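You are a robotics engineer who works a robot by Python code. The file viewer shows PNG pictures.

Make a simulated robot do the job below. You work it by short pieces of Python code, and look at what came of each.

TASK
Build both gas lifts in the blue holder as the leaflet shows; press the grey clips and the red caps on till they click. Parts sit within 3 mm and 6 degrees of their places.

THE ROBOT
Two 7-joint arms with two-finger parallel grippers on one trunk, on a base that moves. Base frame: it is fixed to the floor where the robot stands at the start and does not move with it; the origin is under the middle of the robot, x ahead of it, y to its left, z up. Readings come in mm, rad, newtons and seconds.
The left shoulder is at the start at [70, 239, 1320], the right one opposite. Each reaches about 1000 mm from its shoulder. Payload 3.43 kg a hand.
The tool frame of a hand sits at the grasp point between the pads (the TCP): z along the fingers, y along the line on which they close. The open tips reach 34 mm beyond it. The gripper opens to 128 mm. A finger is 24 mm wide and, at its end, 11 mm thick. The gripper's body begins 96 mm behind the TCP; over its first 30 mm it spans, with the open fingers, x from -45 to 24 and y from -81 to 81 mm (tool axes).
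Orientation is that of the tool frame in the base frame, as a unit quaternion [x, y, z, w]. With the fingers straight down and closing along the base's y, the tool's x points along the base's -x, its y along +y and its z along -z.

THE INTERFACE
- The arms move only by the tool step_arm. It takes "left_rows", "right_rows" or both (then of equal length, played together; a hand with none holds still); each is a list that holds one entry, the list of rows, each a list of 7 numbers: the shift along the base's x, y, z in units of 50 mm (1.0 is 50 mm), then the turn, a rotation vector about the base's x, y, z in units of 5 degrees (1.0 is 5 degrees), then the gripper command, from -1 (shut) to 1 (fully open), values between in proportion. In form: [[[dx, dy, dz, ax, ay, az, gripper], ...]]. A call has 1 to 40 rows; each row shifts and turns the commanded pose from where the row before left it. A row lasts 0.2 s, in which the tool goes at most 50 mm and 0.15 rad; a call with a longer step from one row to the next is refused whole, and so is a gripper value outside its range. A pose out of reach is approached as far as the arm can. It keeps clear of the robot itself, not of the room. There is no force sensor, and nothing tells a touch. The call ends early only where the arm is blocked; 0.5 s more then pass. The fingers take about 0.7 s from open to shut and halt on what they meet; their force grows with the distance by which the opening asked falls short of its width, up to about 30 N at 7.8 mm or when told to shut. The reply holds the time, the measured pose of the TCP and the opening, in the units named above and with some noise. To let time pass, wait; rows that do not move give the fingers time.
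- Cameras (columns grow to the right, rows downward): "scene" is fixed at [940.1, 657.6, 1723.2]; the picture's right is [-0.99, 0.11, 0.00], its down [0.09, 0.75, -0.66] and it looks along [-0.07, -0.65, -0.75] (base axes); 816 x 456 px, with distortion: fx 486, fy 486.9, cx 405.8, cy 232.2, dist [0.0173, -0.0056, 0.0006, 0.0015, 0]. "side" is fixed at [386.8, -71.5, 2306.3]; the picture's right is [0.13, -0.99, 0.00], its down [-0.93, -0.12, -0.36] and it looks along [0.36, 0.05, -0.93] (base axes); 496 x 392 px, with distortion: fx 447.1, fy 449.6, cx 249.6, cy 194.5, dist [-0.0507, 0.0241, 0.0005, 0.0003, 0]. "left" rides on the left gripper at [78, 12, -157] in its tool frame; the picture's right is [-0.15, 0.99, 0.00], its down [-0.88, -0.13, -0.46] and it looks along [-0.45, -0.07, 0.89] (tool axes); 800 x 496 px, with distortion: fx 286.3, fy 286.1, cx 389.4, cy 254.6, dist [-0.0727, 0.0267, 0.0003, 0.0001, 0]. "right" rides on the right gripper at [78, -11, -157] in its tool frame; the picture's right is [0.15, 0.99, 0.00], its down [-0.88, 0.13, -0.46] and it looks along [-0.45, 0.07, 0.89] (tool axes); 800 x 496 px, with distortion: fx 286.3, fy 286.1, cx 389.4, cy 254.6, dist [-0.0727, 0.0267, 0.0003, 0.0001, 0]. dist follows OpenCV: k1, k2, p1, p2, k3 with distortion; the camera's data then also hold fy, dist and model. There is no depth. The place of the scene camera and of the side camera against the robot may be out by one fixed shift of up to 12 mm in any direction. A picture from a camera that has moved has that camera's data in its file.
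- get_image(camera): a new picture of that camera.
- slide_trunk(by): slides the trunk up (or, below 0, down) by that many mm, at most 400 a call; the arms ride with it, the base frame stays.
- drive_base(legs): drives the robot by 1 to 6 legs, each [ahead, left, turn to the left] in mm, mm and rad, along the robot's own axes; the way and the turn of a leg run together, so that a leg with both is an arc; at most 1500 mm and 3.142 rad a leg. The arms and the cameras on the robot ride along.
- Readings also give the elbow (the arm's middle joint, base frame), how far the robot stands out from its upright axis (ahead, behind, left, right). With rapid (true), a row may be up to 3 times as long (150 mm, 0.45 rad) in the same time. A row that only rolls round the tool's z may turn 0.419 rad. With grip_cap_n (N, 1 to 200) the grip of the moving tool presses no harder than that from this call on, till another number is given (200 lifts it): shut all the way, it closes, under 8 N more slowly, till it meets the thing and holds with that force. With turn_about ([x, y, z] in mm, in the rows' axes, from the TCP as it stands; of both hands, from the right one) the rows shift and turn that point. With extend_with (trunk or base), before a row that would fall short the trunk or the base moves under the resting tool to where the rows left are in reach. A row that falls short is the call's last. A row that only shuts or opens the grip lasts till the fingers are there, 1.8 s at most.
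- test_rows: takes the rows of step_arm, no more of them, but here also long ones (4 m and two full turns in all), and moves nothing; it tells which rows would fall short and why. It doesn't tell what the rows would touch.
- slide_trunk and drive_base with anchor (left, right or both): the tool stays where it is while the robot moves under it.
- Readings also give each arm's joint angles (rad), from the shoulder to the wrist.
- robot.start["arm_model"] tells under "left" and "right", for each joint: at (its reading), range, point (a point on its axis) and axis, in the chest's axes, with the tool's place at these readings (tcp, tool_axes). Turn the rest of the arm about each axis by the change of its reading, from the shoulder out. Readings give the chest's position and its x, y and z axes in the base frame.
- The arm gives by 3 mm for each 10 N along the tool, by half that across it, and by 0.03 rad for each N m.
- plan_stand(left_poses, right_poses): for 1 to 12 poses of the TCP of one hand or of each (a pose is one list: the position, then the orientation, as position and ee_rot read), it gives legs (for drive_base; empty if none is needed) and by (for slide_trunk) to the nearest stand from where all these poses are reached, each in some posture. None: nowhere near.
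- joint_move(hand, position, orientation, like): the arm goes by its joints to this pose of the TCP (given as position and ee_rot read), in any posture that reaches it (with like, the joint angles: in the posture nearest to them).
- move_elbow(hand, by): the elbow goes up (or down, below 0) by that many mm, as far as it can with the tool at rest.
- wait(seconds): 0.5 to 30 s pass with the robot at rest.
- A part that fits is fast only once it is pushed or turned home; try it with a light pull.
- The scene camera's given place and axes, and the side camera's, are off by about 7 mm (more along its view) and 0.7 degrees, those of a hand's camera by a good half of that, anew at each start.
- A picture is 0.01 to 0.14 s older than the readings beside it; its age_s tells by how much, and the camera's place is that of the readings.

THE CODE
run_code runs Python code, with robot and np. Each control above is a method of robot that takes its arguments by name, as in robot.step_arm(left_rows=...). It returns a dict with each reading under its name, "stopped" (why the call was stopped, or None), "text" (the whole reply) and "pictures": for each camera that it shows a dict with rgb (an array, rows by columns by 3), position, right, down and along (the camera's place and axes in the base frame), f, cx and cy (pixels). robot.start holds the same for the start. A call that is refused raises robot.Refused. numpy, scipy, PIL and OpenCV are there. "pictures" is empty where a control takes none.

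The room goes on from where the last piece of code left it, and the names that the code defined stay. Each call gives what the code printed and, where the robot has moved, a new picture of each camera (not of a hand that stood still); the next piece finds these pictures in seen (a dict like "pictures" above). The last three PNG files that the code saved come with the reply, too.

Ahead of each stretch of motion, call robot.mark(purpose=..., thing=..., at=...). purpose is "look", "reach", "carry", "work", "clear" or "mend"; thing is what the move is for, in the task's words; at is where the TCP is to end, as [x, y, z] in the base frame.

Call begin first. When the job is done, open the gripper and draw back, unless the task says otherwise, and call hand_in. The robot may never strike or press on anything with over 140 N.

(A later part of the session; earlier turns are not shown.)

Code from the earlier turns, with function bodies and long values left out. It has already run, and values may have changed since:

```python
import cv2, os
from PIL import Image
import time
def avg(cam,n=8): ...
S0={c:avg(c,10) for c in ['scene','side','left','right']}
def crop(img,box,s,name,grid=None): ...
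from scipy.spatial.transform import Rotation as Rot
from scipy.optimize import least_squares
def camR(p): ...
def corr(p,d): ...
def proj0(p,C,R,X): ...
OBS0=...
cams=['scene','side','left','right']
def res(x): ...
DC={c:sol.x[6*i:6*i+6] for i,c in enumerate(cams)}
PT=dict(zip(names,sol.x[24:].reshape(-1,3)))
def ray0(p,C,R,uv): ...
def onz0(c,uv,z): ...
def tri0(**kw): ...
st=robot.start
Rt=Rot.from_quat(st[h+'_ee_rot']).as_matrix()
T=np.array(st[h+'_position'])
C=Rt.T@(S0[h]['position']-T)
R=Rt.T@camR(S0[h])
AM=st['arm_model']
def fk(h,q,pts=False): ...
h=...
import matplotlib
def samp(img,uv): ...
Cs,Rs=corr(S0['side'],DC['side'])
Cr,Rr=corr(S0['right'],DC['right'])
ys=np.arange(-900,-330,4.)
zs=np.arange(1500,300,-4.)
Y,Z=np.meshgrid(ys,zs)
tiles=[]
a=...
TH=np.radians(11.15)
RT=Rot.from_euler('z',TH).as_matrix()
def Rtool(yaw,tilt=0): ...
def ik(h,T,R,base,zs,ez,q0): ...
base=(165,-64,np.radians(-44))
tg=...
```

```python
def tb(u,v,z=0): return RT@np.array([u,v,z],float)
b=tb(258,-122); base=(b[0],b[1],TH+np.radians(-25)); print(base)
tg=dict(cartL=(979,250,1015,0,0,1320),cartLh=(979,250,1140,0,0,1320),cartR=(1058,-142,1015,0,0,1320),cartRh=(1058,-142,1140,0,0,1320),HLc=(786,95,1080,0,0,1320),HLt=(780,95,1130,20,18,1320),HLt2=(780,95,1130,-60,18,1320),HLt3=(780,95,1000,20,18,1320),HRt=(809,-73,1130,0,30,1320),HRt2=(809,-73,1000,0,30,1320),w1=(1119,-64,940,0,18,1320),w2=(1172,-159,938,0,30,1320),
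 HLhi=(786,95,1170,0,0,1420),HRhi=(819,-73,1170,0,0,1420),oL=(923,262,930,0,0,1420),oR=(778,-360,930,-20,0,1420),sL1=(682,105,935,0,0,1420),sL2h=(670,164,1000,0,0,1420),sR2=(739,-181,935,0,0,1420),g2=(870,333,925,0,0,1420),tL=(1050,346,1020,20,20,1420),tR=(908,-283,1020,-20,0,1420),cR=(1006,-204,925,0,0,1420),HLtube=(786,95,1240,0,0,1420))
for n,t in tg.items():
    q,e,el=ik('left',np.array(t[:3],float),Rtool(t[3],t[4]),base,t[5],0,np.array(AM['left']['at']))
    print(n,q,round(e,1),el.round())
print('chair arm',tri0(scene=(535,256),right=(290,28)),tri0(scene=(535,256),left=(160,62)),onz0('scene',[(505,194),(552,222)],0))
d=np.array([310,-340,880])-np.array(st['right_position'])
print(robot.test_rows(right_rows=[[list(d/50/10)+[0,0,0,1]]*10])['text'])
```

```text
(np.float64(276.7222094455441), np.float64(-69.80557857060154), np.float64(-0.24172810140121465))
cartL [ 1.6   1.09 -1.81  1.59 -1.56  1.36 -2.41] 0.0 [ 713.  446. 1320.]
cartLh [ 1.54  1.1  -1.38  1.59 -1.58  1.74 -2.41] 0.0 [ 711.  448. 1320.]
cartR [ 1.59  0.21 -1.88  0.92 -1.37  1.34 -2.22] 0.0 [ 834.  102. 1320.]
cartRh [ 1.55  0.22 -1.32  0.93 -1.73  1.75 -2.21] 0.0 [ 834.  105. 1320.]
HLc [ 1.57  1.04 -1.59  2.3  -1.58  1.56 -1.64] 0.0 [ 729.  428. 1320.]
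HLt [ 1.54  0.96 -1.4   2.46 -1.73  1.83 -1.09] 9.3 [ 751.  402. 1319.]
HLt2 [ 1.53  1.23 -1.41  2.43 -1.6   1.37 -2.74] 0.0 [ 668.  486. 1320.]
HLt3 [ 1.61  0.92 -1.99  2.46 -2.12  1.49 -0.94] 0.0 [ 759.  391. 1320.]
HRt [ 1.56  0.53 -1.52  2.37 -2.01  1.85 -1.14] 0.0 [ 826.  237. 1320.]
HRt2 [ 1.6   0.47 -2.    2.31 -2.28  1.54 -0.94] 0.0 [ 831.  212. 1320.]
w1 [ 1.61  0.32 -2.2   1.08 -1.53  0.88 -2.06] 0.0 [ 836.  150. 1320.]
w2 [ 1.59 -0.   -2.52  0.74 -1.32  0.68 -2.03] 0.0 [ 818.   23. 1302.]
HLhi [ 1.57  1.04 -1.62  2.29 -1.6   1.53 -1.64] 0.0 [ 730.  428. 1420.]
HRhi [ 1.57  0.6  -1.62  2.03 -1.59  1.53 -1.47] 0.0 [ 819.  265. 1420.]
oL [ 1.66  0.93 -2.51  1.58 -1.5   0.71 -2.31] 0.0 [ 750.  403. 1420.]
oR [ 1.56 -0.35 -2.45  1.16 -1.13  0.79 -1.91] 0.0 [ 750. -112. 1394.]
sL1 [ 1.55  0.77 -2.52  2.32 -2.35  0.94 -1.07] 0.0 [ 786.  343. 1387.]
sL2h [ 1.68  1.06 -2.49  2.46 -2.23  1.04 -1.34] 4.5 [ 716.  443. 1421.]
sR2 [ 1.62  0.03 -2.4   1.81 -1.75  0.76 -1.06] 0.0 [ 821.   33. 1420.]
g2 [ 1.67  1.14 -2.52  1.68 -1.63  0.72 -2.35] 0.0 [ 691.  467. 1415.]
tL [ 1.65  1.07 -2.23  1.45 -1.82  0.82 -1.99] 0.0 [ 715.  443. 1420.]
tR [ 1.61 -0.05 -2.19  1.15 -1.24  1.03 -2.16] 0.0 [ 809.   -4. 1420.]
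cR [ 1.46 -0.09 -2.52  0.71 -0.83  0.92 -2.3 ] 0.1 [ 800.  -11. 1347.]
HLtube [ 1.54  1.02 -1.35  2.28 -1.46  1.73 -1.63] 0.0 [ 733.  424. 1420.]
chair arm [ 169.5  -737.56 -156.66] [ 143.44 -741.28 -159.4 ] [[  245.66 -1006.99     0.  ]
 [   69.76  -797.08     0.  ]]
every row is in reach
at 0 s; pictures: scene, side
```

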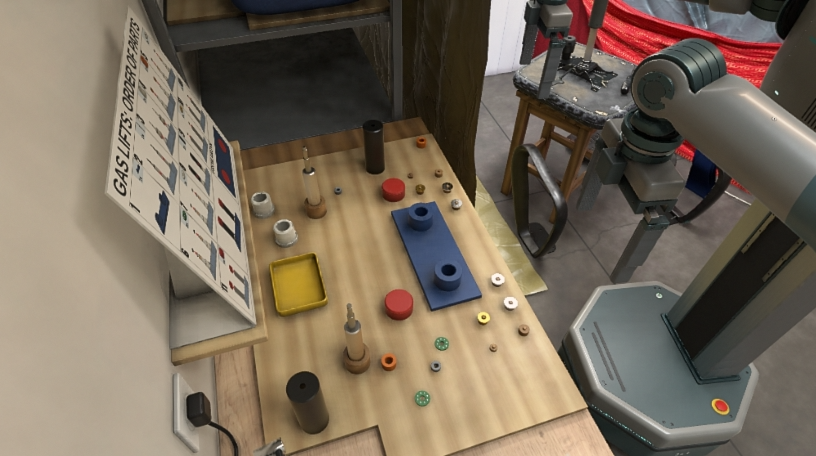

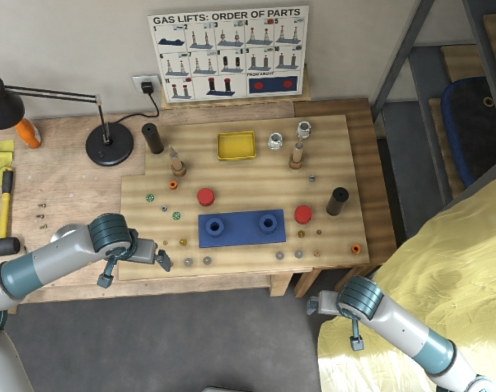

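```python
from scipy.spatial.transform import Slerp
CMD={h:dict(p=np.array(st[h+'_position'],float),R=Rtool(0),o=128.) for h in('left','right')}
LAST=st; LOG=[]
def plan(h,pts,acc=16.):
    c=CMD[h]; W=[dict(c)]
    for w in pts:
        d=dict(W[-1]); d['r']=30; d['v']=45; d.update(w); d['p']=np.array(d['p'],float); W.append(d)
    n=len(W); S=[]
    def rad(i):
        if i in(0,n-1): return 0,0
        a=np.linalg.norm(W[i]['p']-W[i-1]['p']); b=np.linalg.norm(W[i+1]['p']-W[i]['p'])
        return min(W[i]['r']/max(a,1e-6),.5 if i>1 else .9),min(W[i]['r']/max(b,1e-6),.5 if i<n-2 else .9)
    def at(s):
        i=min(int(s),n-2); t=s-i; return W[i]['p']*(1-t)+W[i+1]['p']*t
    ss=np.linspace(0,n-1,400*(n-1)+1); P=np.array([at(s) for s in ss])
    for i in range(1,n-1):
        a,b=rad(i)
        if a<=0: continue
        A,B=at(i-a),at(i+b); m=(ss>=i-a)&(ss<=i+b)
        t=np.where(ss[m]<i,.5*(ss[m]-i+a)/a,.5+.5*(ss[m]-i)/b)[:,None]
        P[m]=(1-t)**2*A+2*t*(1-t)*W[i]['p']+t*t*B
    sl=Slerp(np.arange(n),Rot.from_matrix([w['R'] for w in W])); Rs=sl(ss)
    ds=np.maximum(np.maximum(np.linalg.norm(np.diff(P,axis=0),axis=1),(Rs[1:]*Rs[:-1].inv()).magnitude()*350),1e-6)
    v=np.array([W[min(int(s),n-2)+1]['v'] for s in ss],float); v[0]=v[-1]=0.5
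    for i in range(1,len(v)): v[i]=min(v[i],np.sqrt(v[i-1]**2+2*acc*ds[i-1]))
    for i in range(len(v)-2,-1,-1): v[i]=min(v[i],np.sqrt(v[i+1]**2+2*acc*ds[i]))
    t=np.r_[0,np.cumsum(ds/((v[1:]+v[:-1])/2))]; N=max(1,int(np.ceil(t[-1])))
    sq=np.interp(np.linspace(0,t[-1],N+1),t,ss)
    Pq=np.stack([np.interp(sq,ss,P[:,k]) for k in range(3)],1); Rq=sl(sq); oq=np.interp(sq,np.arange(n),[w['o'] for w in W])
    rows=[[float(x) for x in np.r_[(Pq[i+1]-Pq[i])/50,np.degrees((Rq[i+1]*Rq[i].inv()).as_rotvec())/5,np.clip(oq[i+1]/64-1,-1,1)]] for i in range(N)]
    return rows,dict(p=W[-1]['p'],R=W[-1]['R'],o=W[-1]['o'])
def pose(h='left',r=None):
    r=r or LAST; return np.array(r[h+'_position'],float),Rot.from_quat(r[h+'_ee_rot']).as_matrix()
def report(h='left'):
    T,R=pose(h); c=CMD[h]
    print('t',LAST['time'],'stop',LAST['stopped'],'pos',T,'err',T-c['p'],'rot err deg',np.degrees(Rot.from_matrix(R@c['R'].T).as_rotvec()),'open',LAST[h+'_opening'],'q',LAST[h+'_joint angles'],'elb',LAST[h+'_elbow'],'chest',LAST['chest position'])
def go(pts,h='left',test=False,hold=0,acc=16.,**kw):
    global LAST
    rows,end=plan(h,pts,acc); rows+=[[0,0,0,0,0,0,rows[-1][6]]]*hold
    if test: print(len(rows),robot.test_rows(**{h+'_rows':[rows]})['text']); return
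    assert len(rows)<=40,len(rows)
    LAST=robot.step_arm(**{h+'_rows':[rows]},**kw); CMD[h]=end; LOG.append((dict(end),LAST)); report(h)
    if LAST['stopped']: print(LAST['text']); raise RuntimeError('stopped')
    return LAST
def grip(o,h='left',n=1,**kw):
    global LAST
    LAST=robot.step_arm(**{h+'_rows':[[[0,0,0,0,0,0,float(np.clip(o/64-1,-1,1))]]*n]},**kw); CMD[h]['o']=o; LOG.append((dict(CMD[h]),LAST)); report(h)
robot.mark(purpose='clear',thing='right arm, away from the yellow sheet before driving up',at=[310,-340,880])
go([dict(p=[310,-340,880])],'right')
```

```text
t 3.4 stop None pos [ 307.3 -338.8  878.7] err [-2.7  1.2 -1.3] rot err deg [0.11 0.   0.  ] open 128.0 q [0.766, 1.272, -1.471, 2.466, -2.251, 1.349, -1.881] elb [181.0, -640.0, 1211.5] chest [3.8, 0.6, 1321.4]
at 3 s; pictures: scene, right, side
```

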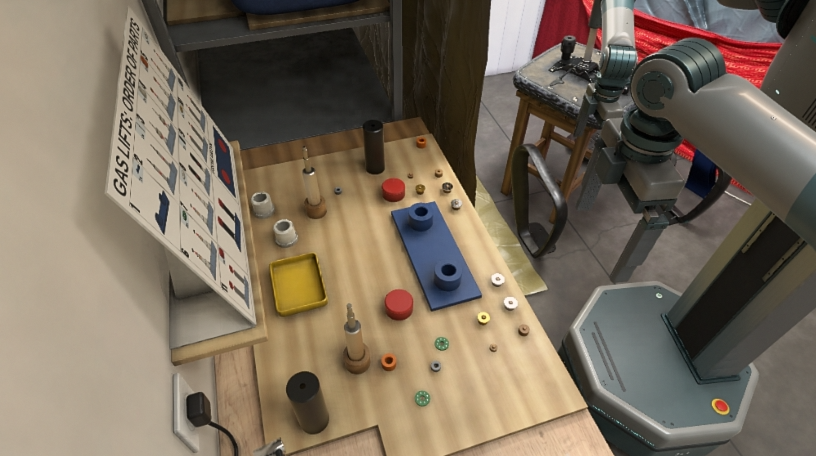

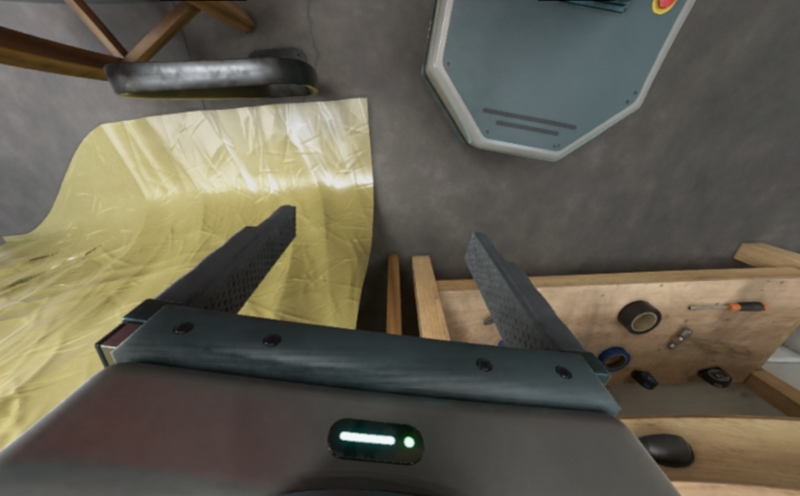

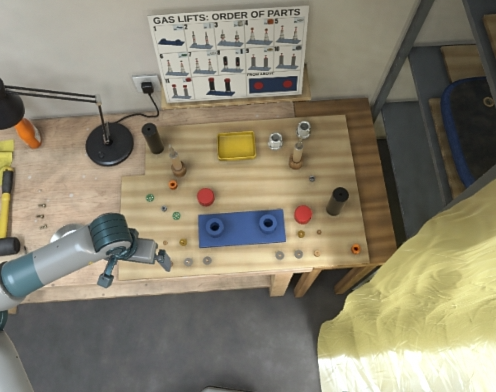

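```python
print(LAST['text'])
p=seen['right']; T,R=pose('right'); print(p['position'],R.T@(p['position']-T),p['age_s'])
for c in ('left','right'):
    p=robot.get_image(camera=c)['pictures'][c]; print(c,p['position'],p['along']*1000,p['right']*1000)
p=seen['right']; C,R=corr(p,DC['right'])
def tri2(views):
    A=np.zeros((3,3));b=np.zeros(3)
    for p,d,uv in views:
        C,R=corr(p,d); d=ray0(p,C,R,uv)[0]; M=np.eye(3)-np.outer(d,d); A+=M;b+=M@C
    return np.linalg.solve(A,b)
print('sheet corner',tri2([(p,DC['right'],(367,98)),(S0['scene'],DC['scene'],(547,289))]))
print('base corners',tri2([(p,DC['right'],(427,67)),(S0['scene'],DC['scene'],(597,287))]),tri2([(p,DC['right'],(472,146)),(S0['scene'],DC['scene'],(570,328))]))
print('chair arm',tri2([(p,DC['right'],(315,80)),(S0['scene'],DC['scene'],(536,256))]),tri2([(p,DC['right'],(110,75)),(S0['scene'],DC['scene'],(523,145))]))
```

```text
time: 3.4
left_position: [594.3, 236.5, 1203.8]
left_ee_rot: [0.0, 1.0, -0.001, 0.0]
left_opening: 127.9
left_joint angles: [1.691, 0.75, -1.415, 1.791, -1.431, 1.78, -2.079]
left_elbow: [402.0, 506.2, 1366.4]
right_position: [307.3, -338.8, 878.7]
right_ee_rot: [0.0, 1.0, 0.001, 0.0]
right_opening: 128.0
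right_joint angles: [0.766, 1.272, -1.471, 2.466, -2.251, 1.349, -1.881]
right_elbow: [181.0, -640.0, 1211.5]
right joints allow a turn about the tool's z of: [5.061, -1.222]
trunk travel left (down, up): [-800.0, 140.0]
robot x, y, heading: [-0.9, 3.5, 0.003]
stands out: [648.0, 299.0, 584.0, 709.0]
chest position: [3.8, 0.6, 1321.4]
chest axes: [[1.0, 0.0, -0.0033], [0.0, 1.0, 0.0005], [0.0033, -0.0005, 1.0]]
[ 228.3 -350.8 1035.2] [  79.    -11.69 -156.52] 0.036
left [ 517.1  248.5 1360.7] [ 448.6  -67.1 -891.2] [146.1 989.2  -0.9]
right [ 228.3 -350.8 1035.2] [ 450.3   68.1 -890.3] [-147.3  989.1    1.2]
sheet corner [ 200.59 -433.85  -11.86]
base corners [ 114.04 -276.91  221.1 ] [ 275.17 -119.46  227.39]
chair arm [ 180.18 -617.    -28.54] [ 238.09 -942.01  362.61]
at 3 s; pictures: none, as the robot has not moved
```

```python
b=tb(242,-118); th=TH+np.radians(-27)
V=np.array([[np.sin(th)/th,-(1-np.cos(th))/th],[(1-np.cos(th))/th,np.sin(th)/th]])
al=np.linalg.solve(V,b[:2]); print(b,al,th)
robot.mark(purpose='reach',thing='gas cartridge (drive up to the bench)',at=[896,-3,1203])
LAST=robot.drive_base(legs=[[float(al[0]),float(al[1]),float(th)]])
print(LAST['text'])
```

```text
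[260.25 -68.98   0.  ] [268.13 -32.54] -0.27663468644110123
time: 6.0
left_position: [900.8, -12.2, 1203.6]
left_ee_rot: [0.144, 0.99, 0.0, -0.002]
left_opening: 127.9
left_joint angles: [1.691, 0.75, -1.415, 1.791, -1.431, 1.78, -2.079]
left_elbow: [795.7, 299.7, 1366.8]
right_position: [462.6, -483.1, 879.7]
right_ee_rot: [0.143, 0.99, 0.0, -0.002]
right_opening: 128.0
right_joint angles: [0.768, 1.272, -1.47, 2.468, -2.248, 1.351, -1.881]
right_elbow: [256.4, -736.5, 1207.2]
trunk travel left (down, up): [-801.0, 139.0]
robot x, y, heading: [262.8, -70.8, -0.287]
stands out: [649.0, 299.0, 584.0, 709.0]
chest position: [267.1, -73.3, 1319.7]
chest axes: [[0.9587, -0.2843, -0.0041], [0.2843, 0.9587, 0.0007], [0.0037, -0.0018, 1.0]]
at 6 s; pictures: scene, right, left, side
```

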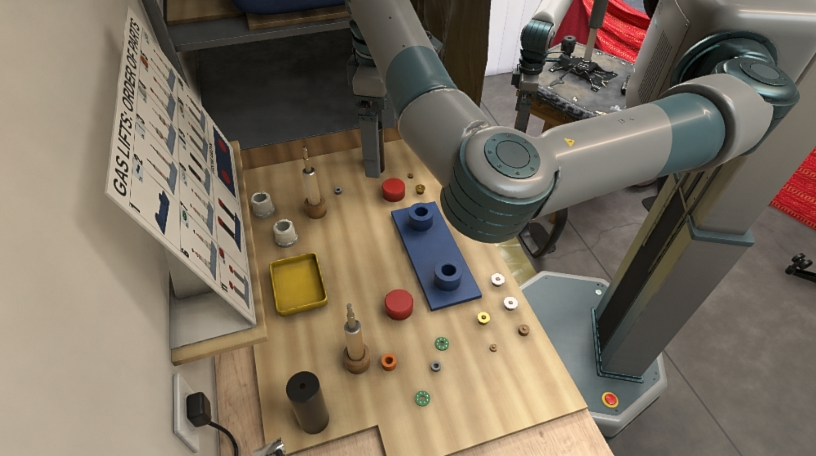

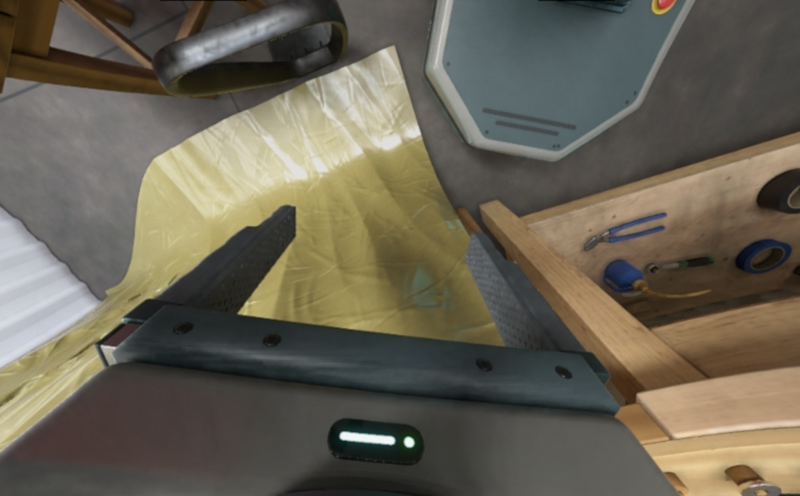

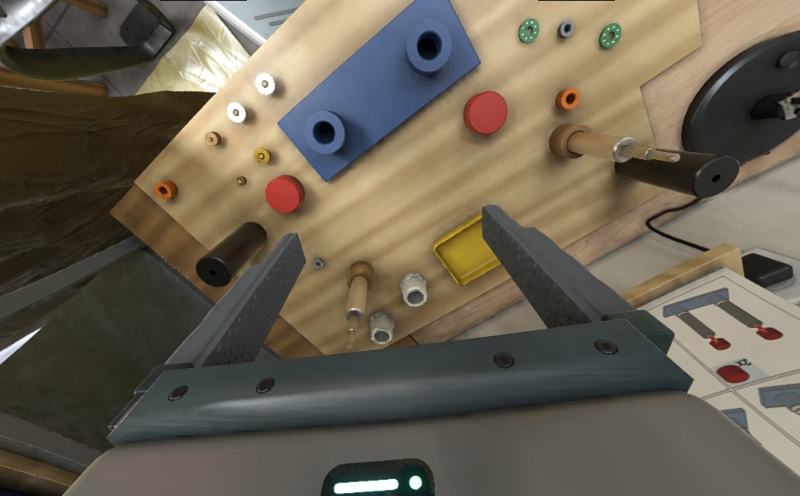

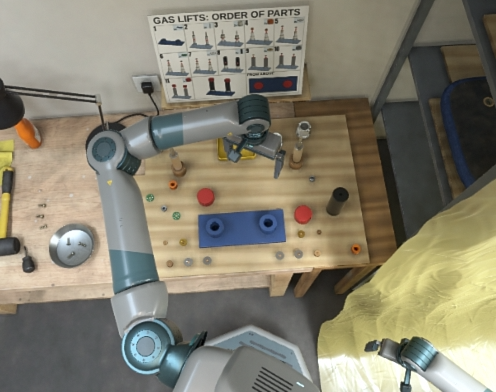

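```python
L1=avg('left',4)
crop(L1['rgb'],(510,10,750,210),6,'a.png',10)
crop(L1['rgb'],(300,240,440,360),10,'b.png',10)
crop(L1['rgb'],(190,0,490,300),4.5,'c.png',10)
a=robot.get_image(camera='left')['pictures']['left']['rgb'].astype(float); print((a-L1['f32']).std())
```

```text
0.939558325160637
at 6 s; pictures: a.png, b.png, c.png
```

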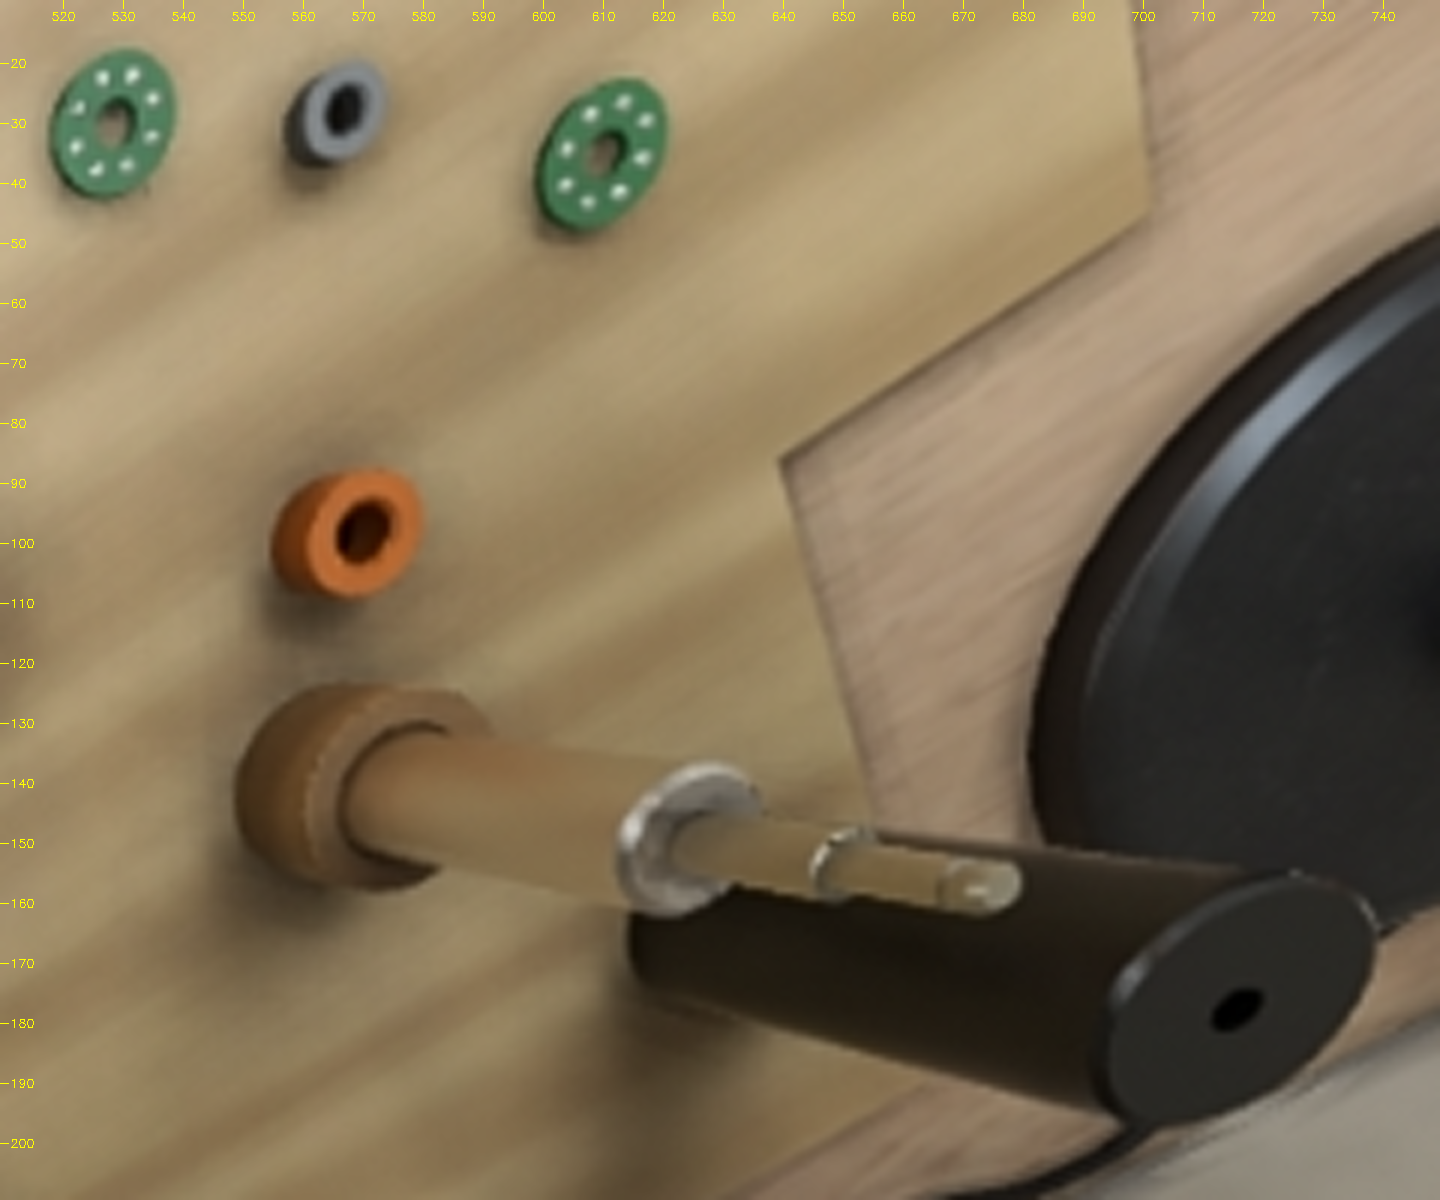

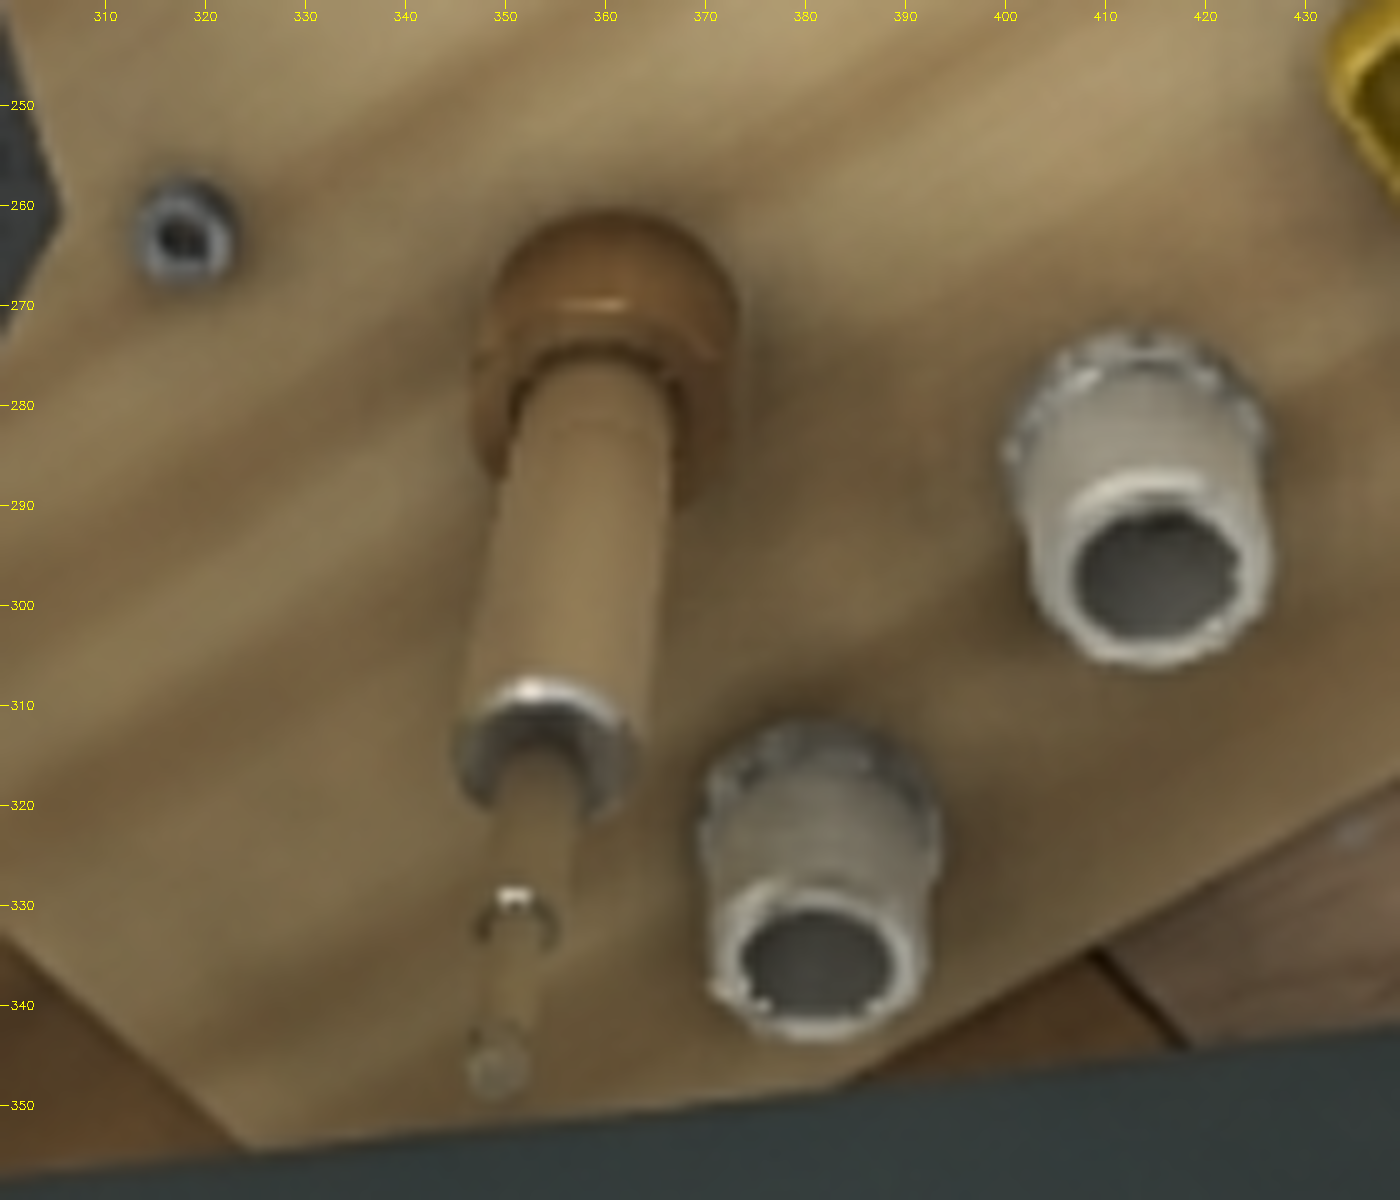

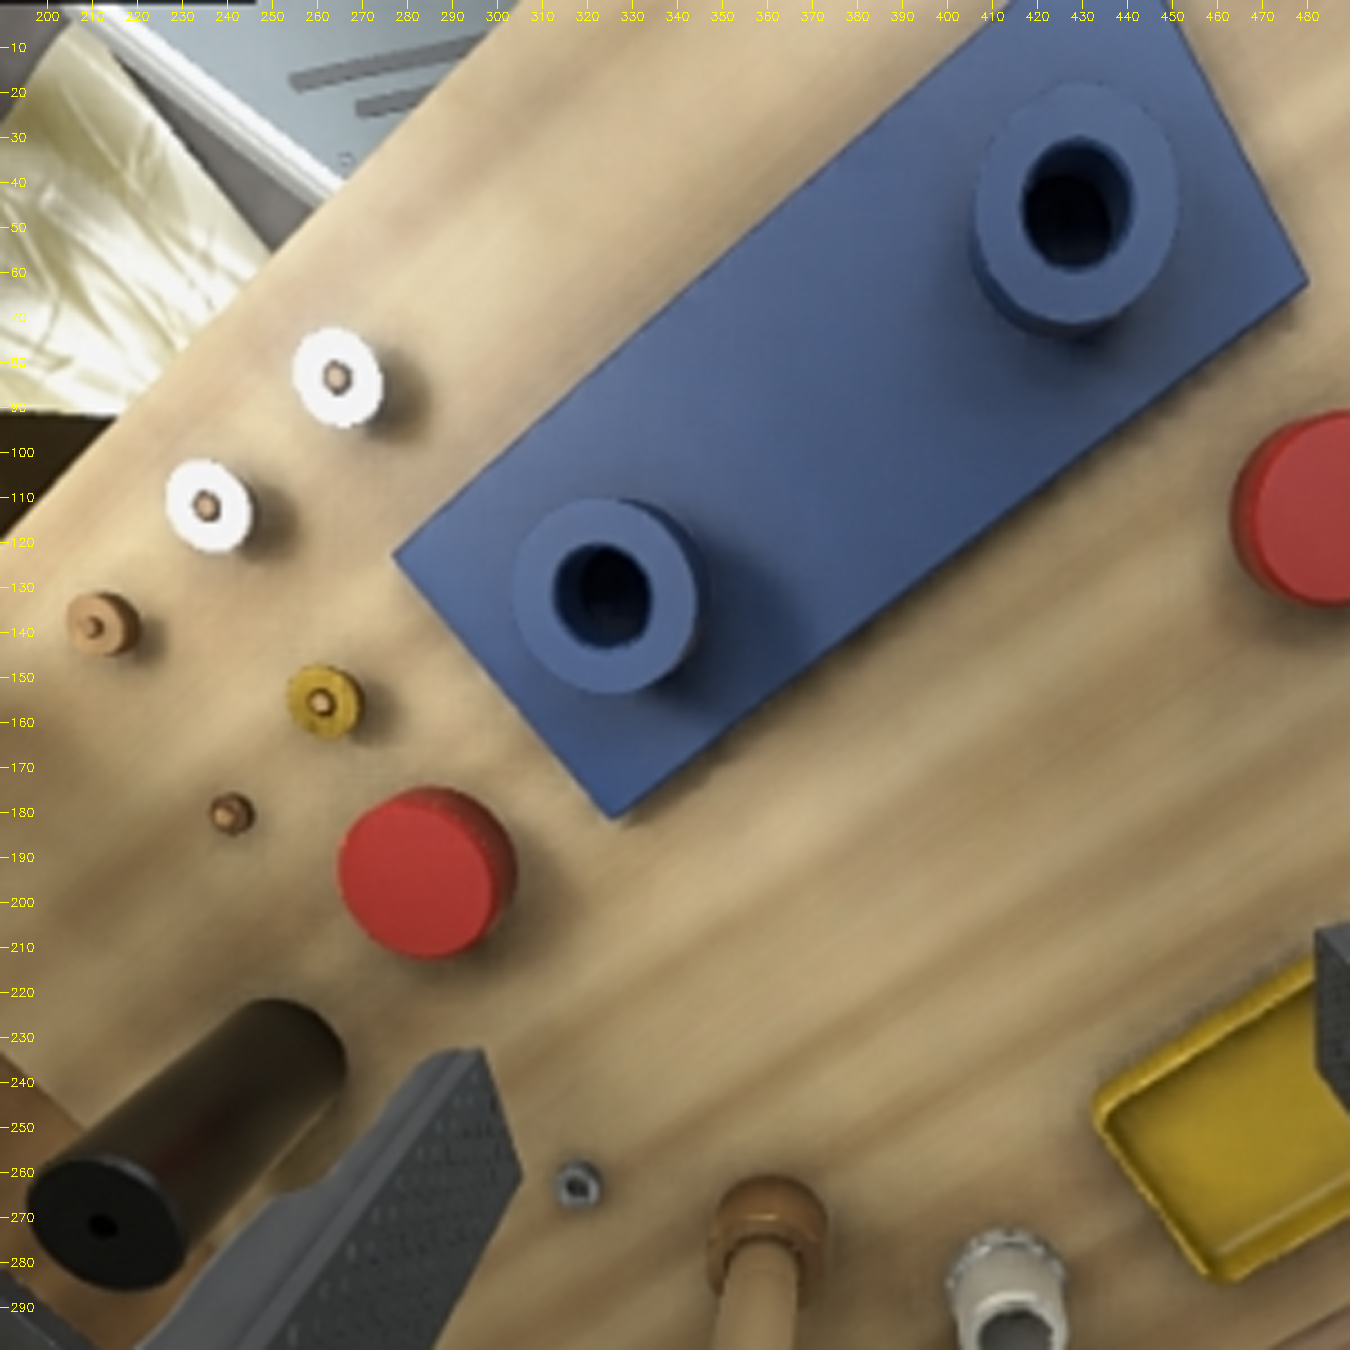

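```python
from scipy.ndimage import map_coordinates, gaussian_filter
import scipy.sparse as sp
PAR={'z0':890.}; PRI={}
def addp(n,v,s=None):
    PAR[n]=float(v)
    if s: PRI[n]=(float(v),s)
for c in cams:
    s=(9,0.008) if c in('scene','side') else (4,0.005)
    for k in range(6): PAR[f'{c}{k}']=DC[c][k]; PRI[f'{c}{k}']=(0,s[k//3])
TYP=dict(sock=(29.5,938,15),cap=(27.5,916,None),orange=(13,907,7),green=(13.5,894.5,5),clip=(8.5,899,4.3),steel=(14,903.5,None),brass=(12,903.5,None),tube=(25,1025,5),sleeve=(22,936,15.5),cup=(22,920,None))
for t,(r,z,hr) in TYP.items():
    addp(t+'_r',r,3); addp(t+'_z',z,8)
    if hr: addp(t+'_h',hr,3)
OBJ=dict(HL='sock',HR='sock',capL='cap',capR='cap',oL='orange',oR='orange',g1='green',g2='green',cL='clip',cR='clip',sL1='steel',sL2='steel',sR1='steel',sR2='steel',bL='brass',bR='brass',tL='tube',tR='tube',w1='sleeve',w2='sleeve',shL='cup',shR='cup')
for n in OBJ: addp(n+'_x',PT[n][0],10); addp(n+'_y',PT[n][1],10)
PTS=['NL','NR','FL','FR']
addp('plate_z',899,8)
for n in PTS: addp(n+'_x',PT[n][0],10); addp(n+'_y',PT[n][1],10)
GONE=set(); EXTRA=[]
MNT={'left':(np.array([78.,11.6,-157.2]),np.array([[-0.1464,0.9892,0],[-0.881,-0.1304,-0.4547],[-0.4498,-0.0666,0.8906]]).T),'right':(np.array([78.,-11.4,-157.]),np.array([[0.1464,0.9892,0],[-0.881,0.1304,-0.4547],[-0.4498,0.0666,0.8906]]).T)}
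VIEWS={}
def addview(name,cam,p,op=128,skip=(),pts=None):
    v=dict(cam=cam,p=p,op=op,skip=set(skip)|set(GONE),pts=pts or {},img=p['f32'] if 'f32' in p else p['rgb'].astype(np.float32),extra=list(EXTRA))
    if cam in('left','right'):
        for k in range(6): addp(f'{name}_{k}',0,1.0 if k<3 else 0.002)
    VIEWS[name]=v; return v
def vpose(name,P=None):
    P=P or PAR; v=VIEWS[name]; d=np.array([P[f"{v['cam']}{k}"] for k in range(6)])
    if v['cam'] in('left','right'): d=d+np.array([P[f'{name}_{k}'] for k in range(6)])
    return corr(v['p'],d)
def mount(h='left',P=None):
    P=P or PAR; d=np.array([P[f'{h}{k}'] for k in range(6)]); C,R=MNT[h]; U,_,Vt=np.linalg.svd(R); R=U@Vt
    return C+R@d[:3],R@Rot.from_rotvec(d[3:]).as_matrix()
def vtool(name):
    C,R=vpose(name); Cm,Rm=mount(VIEWS[name]['cam']); Rt=R@Rm.T; return C-Rt@Cm,Rt
def gmask(v):
    H,W=v['img'].shape[:2]; m=np.zeros((H,W),np.uint8)
    if v['cam'] in('left','right'):
        C,R=mount(v['cam']); o=v['op']/2
        for s in(-1,1):
            X=[(x,s*(o+y),z) for x in(-12.5,12.5) for (y,z) in((-.7,35),(12,35),(26,-20),(-.7,-90),(30,-90))]
            cv2.fillConvexPoly(m,cv2.convexHull(proj0(v['p'],C,R,X).astype(np.int32)),1)
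        pl=np.array([(105,425),(130,385),(165,355),(640,305),(680,325),(695,390),(800,440),(800,496),(60,496)]) if v['cam']=='left' else np.array([(0,440),(92,340),(145,295),(590,345),(625,405),(690,496),(0,496)])
        cv2.fillPoly(m,[pl],1); m[:5]=1
        m=cv2.dilate(m,np.ones((5,5),np.uint8))
    if 'mask' in v: m|=v['mask']
    return m
def occl(C,X,cyls):
    o=np.zeros(len(X),bool); D=C-X
    for (x,y,r,z0,z1) in cyls:
        t0=np.clip((z0-X[:,2])/D[:,2],0,1); t1=np.clip((z1-X[:,2])/D[:,2],0,1)
        q=X[:,:2]-[x,y]; t=np.clip(-(q*D[:,:2]).sum(1)/(D[:,:2]**2).sum(1),t0,t1)
        o|=(np.linalg.norm(q+t[:,None]*D[:,:2],axis=1)<r)&(t1>t0)
    return o
def edges(img,uv,nrm,rng=2.5,minc=4.):
    s=np.arange(-rng-.75,rng+.76,.25); pts=uv[:,None,:]+s[None,:,None]*nrm[:,None,:]
    tg=np.stack([-nrm[:,1],nrm[:,0]],1)[:,None,:]
    pr=sum(np.stack([cv2.remap(img,(pts+a*tg)[...,0].astype(np.float32),(pts+a*tg)[...,1].astype(np.float32),cv2.INTER_CUBIC)],0)[0] for a in(-.5,0,.5))/3
    g=np.linalg.norm(pr[:,4:]-pr[:,:-4],axis=2); s=s[2:-2]
    k=np.argmax(g*np.exp(-.5*(s/(rng*1.1))**2),1); i=np.arange(len(k))
    for _ in range(4):
        kk=np.clip(k,1,len(s)-2); k=np.where(g[i,kk+1]>g[i,kk],kk+1,np.where(g[i,kk-1]>g[i,kk],kk-1,kk))
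    ok=(k>0)&(k<len(s)-1); k=np.clip(k,1,len(s)-2)
    a,b,c=g[i,k-1],g[i,k],g[i,k+1]; d=s[k]+.25*np.clip(.5*(a-c)/np.minimum(a-2*b+c,-1e-6),-1,1)
    return uv+d[:,None]*nrm,ok&(b>minc),b
def curves(n):
    t=OBJ[n]; r,z,h=t+'_r',t+'_z',t+'_h'
    if t=='sock': return [('all',z,h),('far',z,r),('near','plate_z',r)]
    if t in('steel','brass'): return [('far',z,r),('near',t+'_b',r)]
    if t=='sleeve': return [('all',z,h)]
    if t=='cup': return [('near','z0',r),('side',z,r)]
    c=[('far',z,r),('near','z0',r)]
    if t in('cap','tube','orange','clip'): c.append(('side',z,r))
    if t in('orange','clip','tube'): c.append(('all',z,h))
    return c
addp('steel_b',901.5,4); addp('brass_b',901.5,4)
def extract(name,rng=2.5):
    v=VIEWS[name]; p=v['p']; C,R=vpose(name); m=gmask(v); H,W=m.shape; out=[]
    cy={n:(PAR[n+'_x'],PAR[n+'_y'],PAR[t+'_r']+3,PAR['z0'],PAR[t+'_z']) for n,t in OBJ.items() if n not in v['skip']}
    for n in cy:
        c=np.array(cy[n][:2]); cyl=[x for k,x in cy.items() if k!=n]+v['extra']
        if (np.r_[c,900]-C)@R[:,2]<50: continue
        for kind,zn,rn in curves(n):
            z,r=PAR[zn],PAR[rn]; dc=C[:2]-c; D=np.linalg.norm(dc); a0=np.arctan2(dc[1],dc[0]); half=np.arccos(min(r/D,1))
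            dist=np.linalg.norm(np.r_[c,z]-C)
            if kind=='side':
                if D<r*1.5: continue
                zz=np.linspace(PAR['z0']+2,z-3,max(2,int((z-PAR['z0'])*p['f']/dist*D/dist/2))); ph=np.r_[zz*0+a0+half,zz*0+a0-half]; zz=np.r_[zz,zz]
                tan=np.tile([0,0,1.],(len(ph),1))
            else:
                N=int(np.clip(2*np.pi*r*p['f']/dist/2,12,48)); ph=np.linspace(-np.pi,np.pi,N,endpoint=False)
                if kind=='far': ph=ph[abs(ph)>=half]
                if kind=='near': ph=ph[abs(ph)<half]
                ph=ph+a0; zz=ph*0+z; tan=np.c_[-np.sin(ph),np.cos(ph),0*ph]
            if len(ph)==0: continue
            nr=np.c_[np.cos(ph),np.sin(ph),0*ph]; X=np.c_[c+r*nr[:,:2],zz]
            q=(X-C)@R; uv=proj0(p,C,R,X); tt=proj0(p,C,R,X+.1*tan)-uv; nn=np.c_[tt[:,1],-tt[:,0]]/np.linalg.norm(tt,axis=1,keepdims=True)
            w=((proj0(p,C,R,X+.1*nr)-uv)*nn).sum(1)*10
            ok=(q[:,2]>0.45*np.linalg.norm(q,axis=1))&(uv[:,0]>5)&(uv[:,0]<W-6)&(uv[:,1]>5)&(uv[:,1]<H-6)&~occl(C,X,cyl)
            ok[ok]=m[uv[ok,1].astype(int),uv[ok,0].astype(int)]==0
            if not ok.any(): continue
            e,good,con=edges(v['img'],uv[ok],nn[ok],rng,8)
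            if good.any(): out.append(dict(n=n,side=kind=='side',z=zn,r=rn,uv=e[good],d=ray0(p,np.zeros(3),np.eye(3),e[good]),w=abs(w[ok][good]),c=np.clip(con[good]/30,.3,1)))
    v['E']=out
FING={'left':[((296.4,232.5),1,-1),((305.5,259.5),-1,-1),((481.8,205.9),1,1),((481.8,237.4),-1,1)],'right':[((295.2,205.6),1,-1),((295.2,236.6),-1,-1),((472.4,231.6),1,1),((464.8,258.8),-1,1)]}
addp('fw',12,1)
def solve(views,free=None,verbose=False,fs=0.25):
    keys=list(PAR); ix={k:i for i,k in enumerate(keys)}; x0=np.array([PAR[k] for k in keys]); pk={}
    for nme in views:
        E=VIEWS[nme]['E']; cat=lambda f:np.concatenate([np.broadcast_to(f(e),len(e['w'])) for e in E])
        pk[nme]=dict(d=np.concatenate([e['d'] for e in E]),w=cat(lambda e:e['w']*e['c']),side=cat(lambda e:e['side']),x=cat(lambda e:ix[e['n']+'_x']),y=cat(lambda e:ix[e['n']+'_y']),z=cat(lambda e:ix[e['z']]),r=cat(lambda e:ix[e['r']]))
    fr=[k for k in keys if (free(k) if free else not(k.rsplit('_',1)[0] in VIEWS and k.rsplit('_',1)[0] not in views))]; fi=[ix[k] for k in fr]
    pr=[k for k in fr if k in PRI]; pi=[ix[k] for k in pr]; pm=np.array([PRI[k][0] for k in pr]); ps=np.array([PRI[k][1] for k in pr])
    def full(y): x=x0.copy(); x[fi]=y; return x
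    def eres(x,P,nme):
        C,R=vpose(nme,P); k=pk[nme]; d=k['d']@R.T; c=np.c_[x[k['x']],x[k['y']]]-C[:2]
        a=np.linalg.norm(d[:,:2]*((x[k['z']]-C[2])/d[:,2])[:,None]-c,axis=1)
        b=abs(d[:,0]*c[:,1]-d[:,1]*c[:,0])/np.linalg.norm(d[:,:2],axis=1)
        return (np.where(k['side'],b,a)-x[k['r']])*k['w']
    def f(y):
        x=full(y); P=dict(zip(keys,x)); o=[(x[pi]-pm)/ps]
        for nme in views:
            r=eres(x,P,nme)/fs; o.append(np.sign(r)*np.sqrt(np.log1p(r*r))*0.5)
            v=VIEWS[nme]
            if v['pts']:
                C,R=vpose(nme,P); o.append((proj0(v['p'],C,R,[(P[n+'_x'],P[n+'_y'],P['plate_z']) for n in v['pts']])-np.array(list(v['pts'].values()))).ravel()/.4)
        for h in FING:
            C,R=mount(h,P); o.append((proj0(S0[h],C,R,[(a*P['fw'],b*64,34) for _,a,b in FING[h]])-np.array([u for u,_,_ in FING[h]])).ravel()/.4)
        return np.concatenate(o)
    s=least_squares(f,x0[fi],x_scale='jac',max_nfev=15)
    x=full(s.x); PAR.update(zip(keys,map(float,x)))
    global SIG
    SIG=dict(zip(fr,np.sqrt(np.diag(np.linalg.pinv(s.jac.T@s.jac)))))
    if verbose:
        for nme in views:
            r=eres(x,PAR,nme); print(nme,len(r),'med px',round(float(np.median(abs(r))),3),np.array([PAR.get(f'{nme}_{k}',0)*(1 if k<3 else 1000) for k in range(6)]))
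def showpar():
    for c in cams: print(c,np.array([PAR[f'{c}{k}']*(1 if k<3 else 57.3) for k in range(6)]))
    print({k:round(PAR[k],2) for k in PAR if k.split('_')[0] in list(TYP)+['z0','plate','fw']})
    print({n:(round(PAR[n+'_x'],1),round(PAR[n+'_y'],1)) for n in OBJ})
for c in cams: addview('s'+c,c,S0[c],pts={n:OBS0[c][n] for n in PTS if n in OBS0[c]})
VIEWS['sscene']['extra']=VIEWS['sside']['extra']=[]
addview('v1','left',L1,pts=dict(NR=(276.8,122.7),FR=(325.3,181.3),FL=(480.1,62.4)))
t=time.time()
for rng in (4,2.5,2):
    extract('v1',rng)
    if rng==4: solve(['v1'],lambda k:k.startswith('v1_'))
    for n in VIEWS: extract(n,min(rng,2.5))
    solve(list(VIEWS),verbose=rng==2)
showpar(); print(time.time()-t, SIG['z0'])
```

```text
sscene 706 med px 0.138 [0 0 0 0 0 0]
sside 491 med px 0.132 [0 0 0 0 0 0]
sleft 317 med px 0.129 [-0.44  0.12  0.42  0.52  0.43  0.11]
sright 168 med px 0.121 [-0.28  0.07 -0.16  0.69 -1.76 -1.02]
v1 733 med px 0.136 [ 0.39  0.4  -0.41 -0.85  0.38  1.27]
scene [ 1.88  8.33 -6.55 -0.06  0.24 -0.07]
side [ 2.13  4.02 13.87 -0.1  -0.24  0.15]
left [-1.13 -2.68  6.79 -0.04  0.25  0.02]
right [ 5.79 -0.21 -1.81  0.31 -0.39 -0.19]
{'z0': 889.16, 'sock_r': 27.53, 'sock_z': 936.12, 'sock_h': 14.88, 'cap_r': 28.06, 'cap_z': 915.28, 'orange_r': 13.34, 'orange_z': 905.89, 'orange_h': 6.53, 'green_r': 13.48, 'green_z': 892.34, 'green_h': 5.0, 'clip_r': 8.59, 'clip_z': 896.89, 'clip_h': 4.13, 'steel_r': 13.28, 'steel_z': 903.65, 'brass_r': 11.83, 'brass_z': 903.48, 'tube_r': 24.27, 'tube_z': 1021.21, 'tube_h': 3.99, 'sleeve_r': 22.0, 'sleeve_z': 934.07, 'sleeve_h': 14.32, 'cup_r': 23.41, 'cup_z': 920.0, 'plate_z': 898.54, 'steel_b': 901.4, 'brass_b': 901.84, 'fw': 11.44}
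{'HL': (784.1, 95.9), 'HR': (817.0, -70.9), 'capL': (889.9, 144.6), 'capR': (868.5, -180.6), 'oL': (920.8, 262.4), 'oR': (776.2, -357.8), 'g1': (817.9, 232.6), 'g2': (869.0, 332.9), 'cL': (835.9, 277.7), 'cR': (1003.0, -202.1), 'sL1': (680.0, 106.1), 'sL2': (668.5, 165.0), 'sR1': (724.9, -119.6), 'sR2': (736.4, -178.5), 'bL': (729.3, 192.1), 'bR': (802.5, -180.6), 'tL': (1055.7, 346.9), 'tR': (906.0, -280.1), 'w1': (1121.0, -63.0), 'w2': (1177.4, -157.0), 'shL': (977.9, 251.4), 'shR': (1054.9, -141.1)}
25.589466333389282 1.1532406985267087
at 6 s; pictures: none, as the robot has not moved
```

```python
def pj(name,X): C,R=vpose(name); return proj0(VIEWS[name]['p'],C,R,X)
def ry(name,uv): C,R=vpose(name); return C,ray0(VIEWS[name]['p'],C,R,uv)
def onz(name,uv,z): C,d=ry(name,uv); return C+d*((z-C[2])/d[:,2])[:,None]
def tri(*obs):
    A=np.zeros((3,3));b=np.zeros(3)
    for n,uv in obs:
        C,d=ry(n,uv); d=d[0]; M=(np.eye(3)-np.outer(d,d))*(VIEWS[n]['p']['f']/np.linalg.norm(C-[850,0,1000]))**2; A+=M;b+=M@C
    X=np.linalg.solve(A,b); return X,[np.round(pj(n,X)[0]-uv,2) for n,uv in obs]
def circ(c,r,ax=None,n=60):
    ph=np.linspace(0,2*np.pi,n); B=np.eye(3) if ax is None else Rot.align_vectors([ax],[[0,0,1]])[0].as_matrix()
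    return np.array(c,float)+r*np.c_[np.cos(ph),np.sin(ph),0*ph]@B.T
def tile(name,ctr,half,s,lines=(),dots=(),gain=1.,grid=10):
    v=VIEWS[name]; ctr=np.array(ctr,float)
    if len(ctr)==3: ctr=pj(name,ctr)[0]
    hx,hy=(half,half) if np.isscalar(half) else half
    x0,y0=int(round(ctr[0]))-hx,int(round(ctr[1]))-hy
    M=np.array([[1/s,0,x0-.5+.5/s],[0,1/s,y0-.5+.5/s]])
    im=cv2.warpAffine(v['img'],M,(int(2*hx*s),int(2*hy*s)),flags=cv2.INTER_CUBIC|cv2.WARP_INVERSE_MAP)
    im=np.ascontiguousarray((255*(im.clip(0,255)/255)**(1/gain)).astype(np.uint8)); T=lambda uv:((np.array(uv)-[x0-.5,y0-.5])*s-.5)
    cols=[(255,0,255),(0,255,255),(0,255,0),(255,255,0),(255,80,80)]
    for i,X in enumerate(lines):
        for q in T(pj(name,X)): cv2.circle(im,(int(q[0]*16),int(q[1]*16)),10,cols[i%5],-1,cv2.LINE_AA,4)
    for q in (T(dots) if len(dots) else []): cv2.circle(im,(int(q[0]*16),int(q[1]*16)),16,(255,0,0),-1,cv2.LINE_AA,4)
    for x in range((x0//grid+1)*grid,x0+2*hx,grid):
        X=int(T((x,0))[0]); cv2.line(im,(X,0),(X,8),(255,255,0),1); cv2.putText(im,str(x),(X-12,20),0,0.4,(255,255,0),1)
    for y in range((y0//grid+1)*grid,y0+2*hy,grid):
        Y=int(T((0,y))[1]); cv2.line(im,(0,Y),(8,Y),(255,255,0),1); cv2.putText(im,str(y),(10,Y+4),0,0.4,(255,255,0),1)
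    return im
def save(name,*ims):
    H=max(i.shape[0] for i in ims); Image.fromarray(np.hstack([np.pad(i,((0,H-i.shape[0]),(0,4),(0,0))) for i in ims])).save(name)
def xy(n,z=0): return np.array([PAR[n+'_x'],PAR[n+'_y'],z],float)
print(tri(('v1',(676,156.3)),('sscene',(348.6,304.5)),('sside',(169.5,145.1))))
print(tri(('v1',(624,149)),('sscene',(351.9,325.7)),('sside',(173.3,153.9))))
print(tri(('v1',(349,346.7)),('sscene',(303.8,146))))
print(tri(('v1',(353.8,315.3)),('sscene',(308.4,170)),('sside',(298.5,145.1))))
prof=[(919,23.4),(1018,14),(1053,5.5),(1083,3.8),(1088,3.8)]
ln=lambda n:[circ(xy(n,z),r,n=30) for z,r in prof]
save('a.png',tile('v1',(615,145),(75,30),10,ln('shL')))
save('b.png',tile('v1',(355,305),(22,50),10,ln('shR')),tile('sscene',(353,338),(22,45),11,ln('shL')),tile('sscene',(311,182),(22,45),11,ln('shR')))
d=np.concatenate([e['uv'] for e in VIEWS['v1']['E']])
save('c.png',tile('v1',(450,160),(300,160),2.6,dots=d,grid=50))
```

```text
(array([ 976.5 ,  251.7 , 1082.27]), [array([-0.1 ,  0.38]), array([0.61, 0.15]), array([-0.08, -0.08])])
(array([ 976.98,  250.98, 1017.74]), [array([0.03, 0.35]), array([0.28, 0.04]), array([-0.14,  0.42])])
(array([1053.28, -139.7 , 1083.66]), [array([-0.1 ,  0.39]), array([0.4 , 0.55])])
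(array([1054.29, -140.45, 1019.19]), [array([0.11, 0.21]), array([-0.06,  0.01]), array([0.01, 0.75])])
at 6 s; pictures: a.png, b.png, c.png
```

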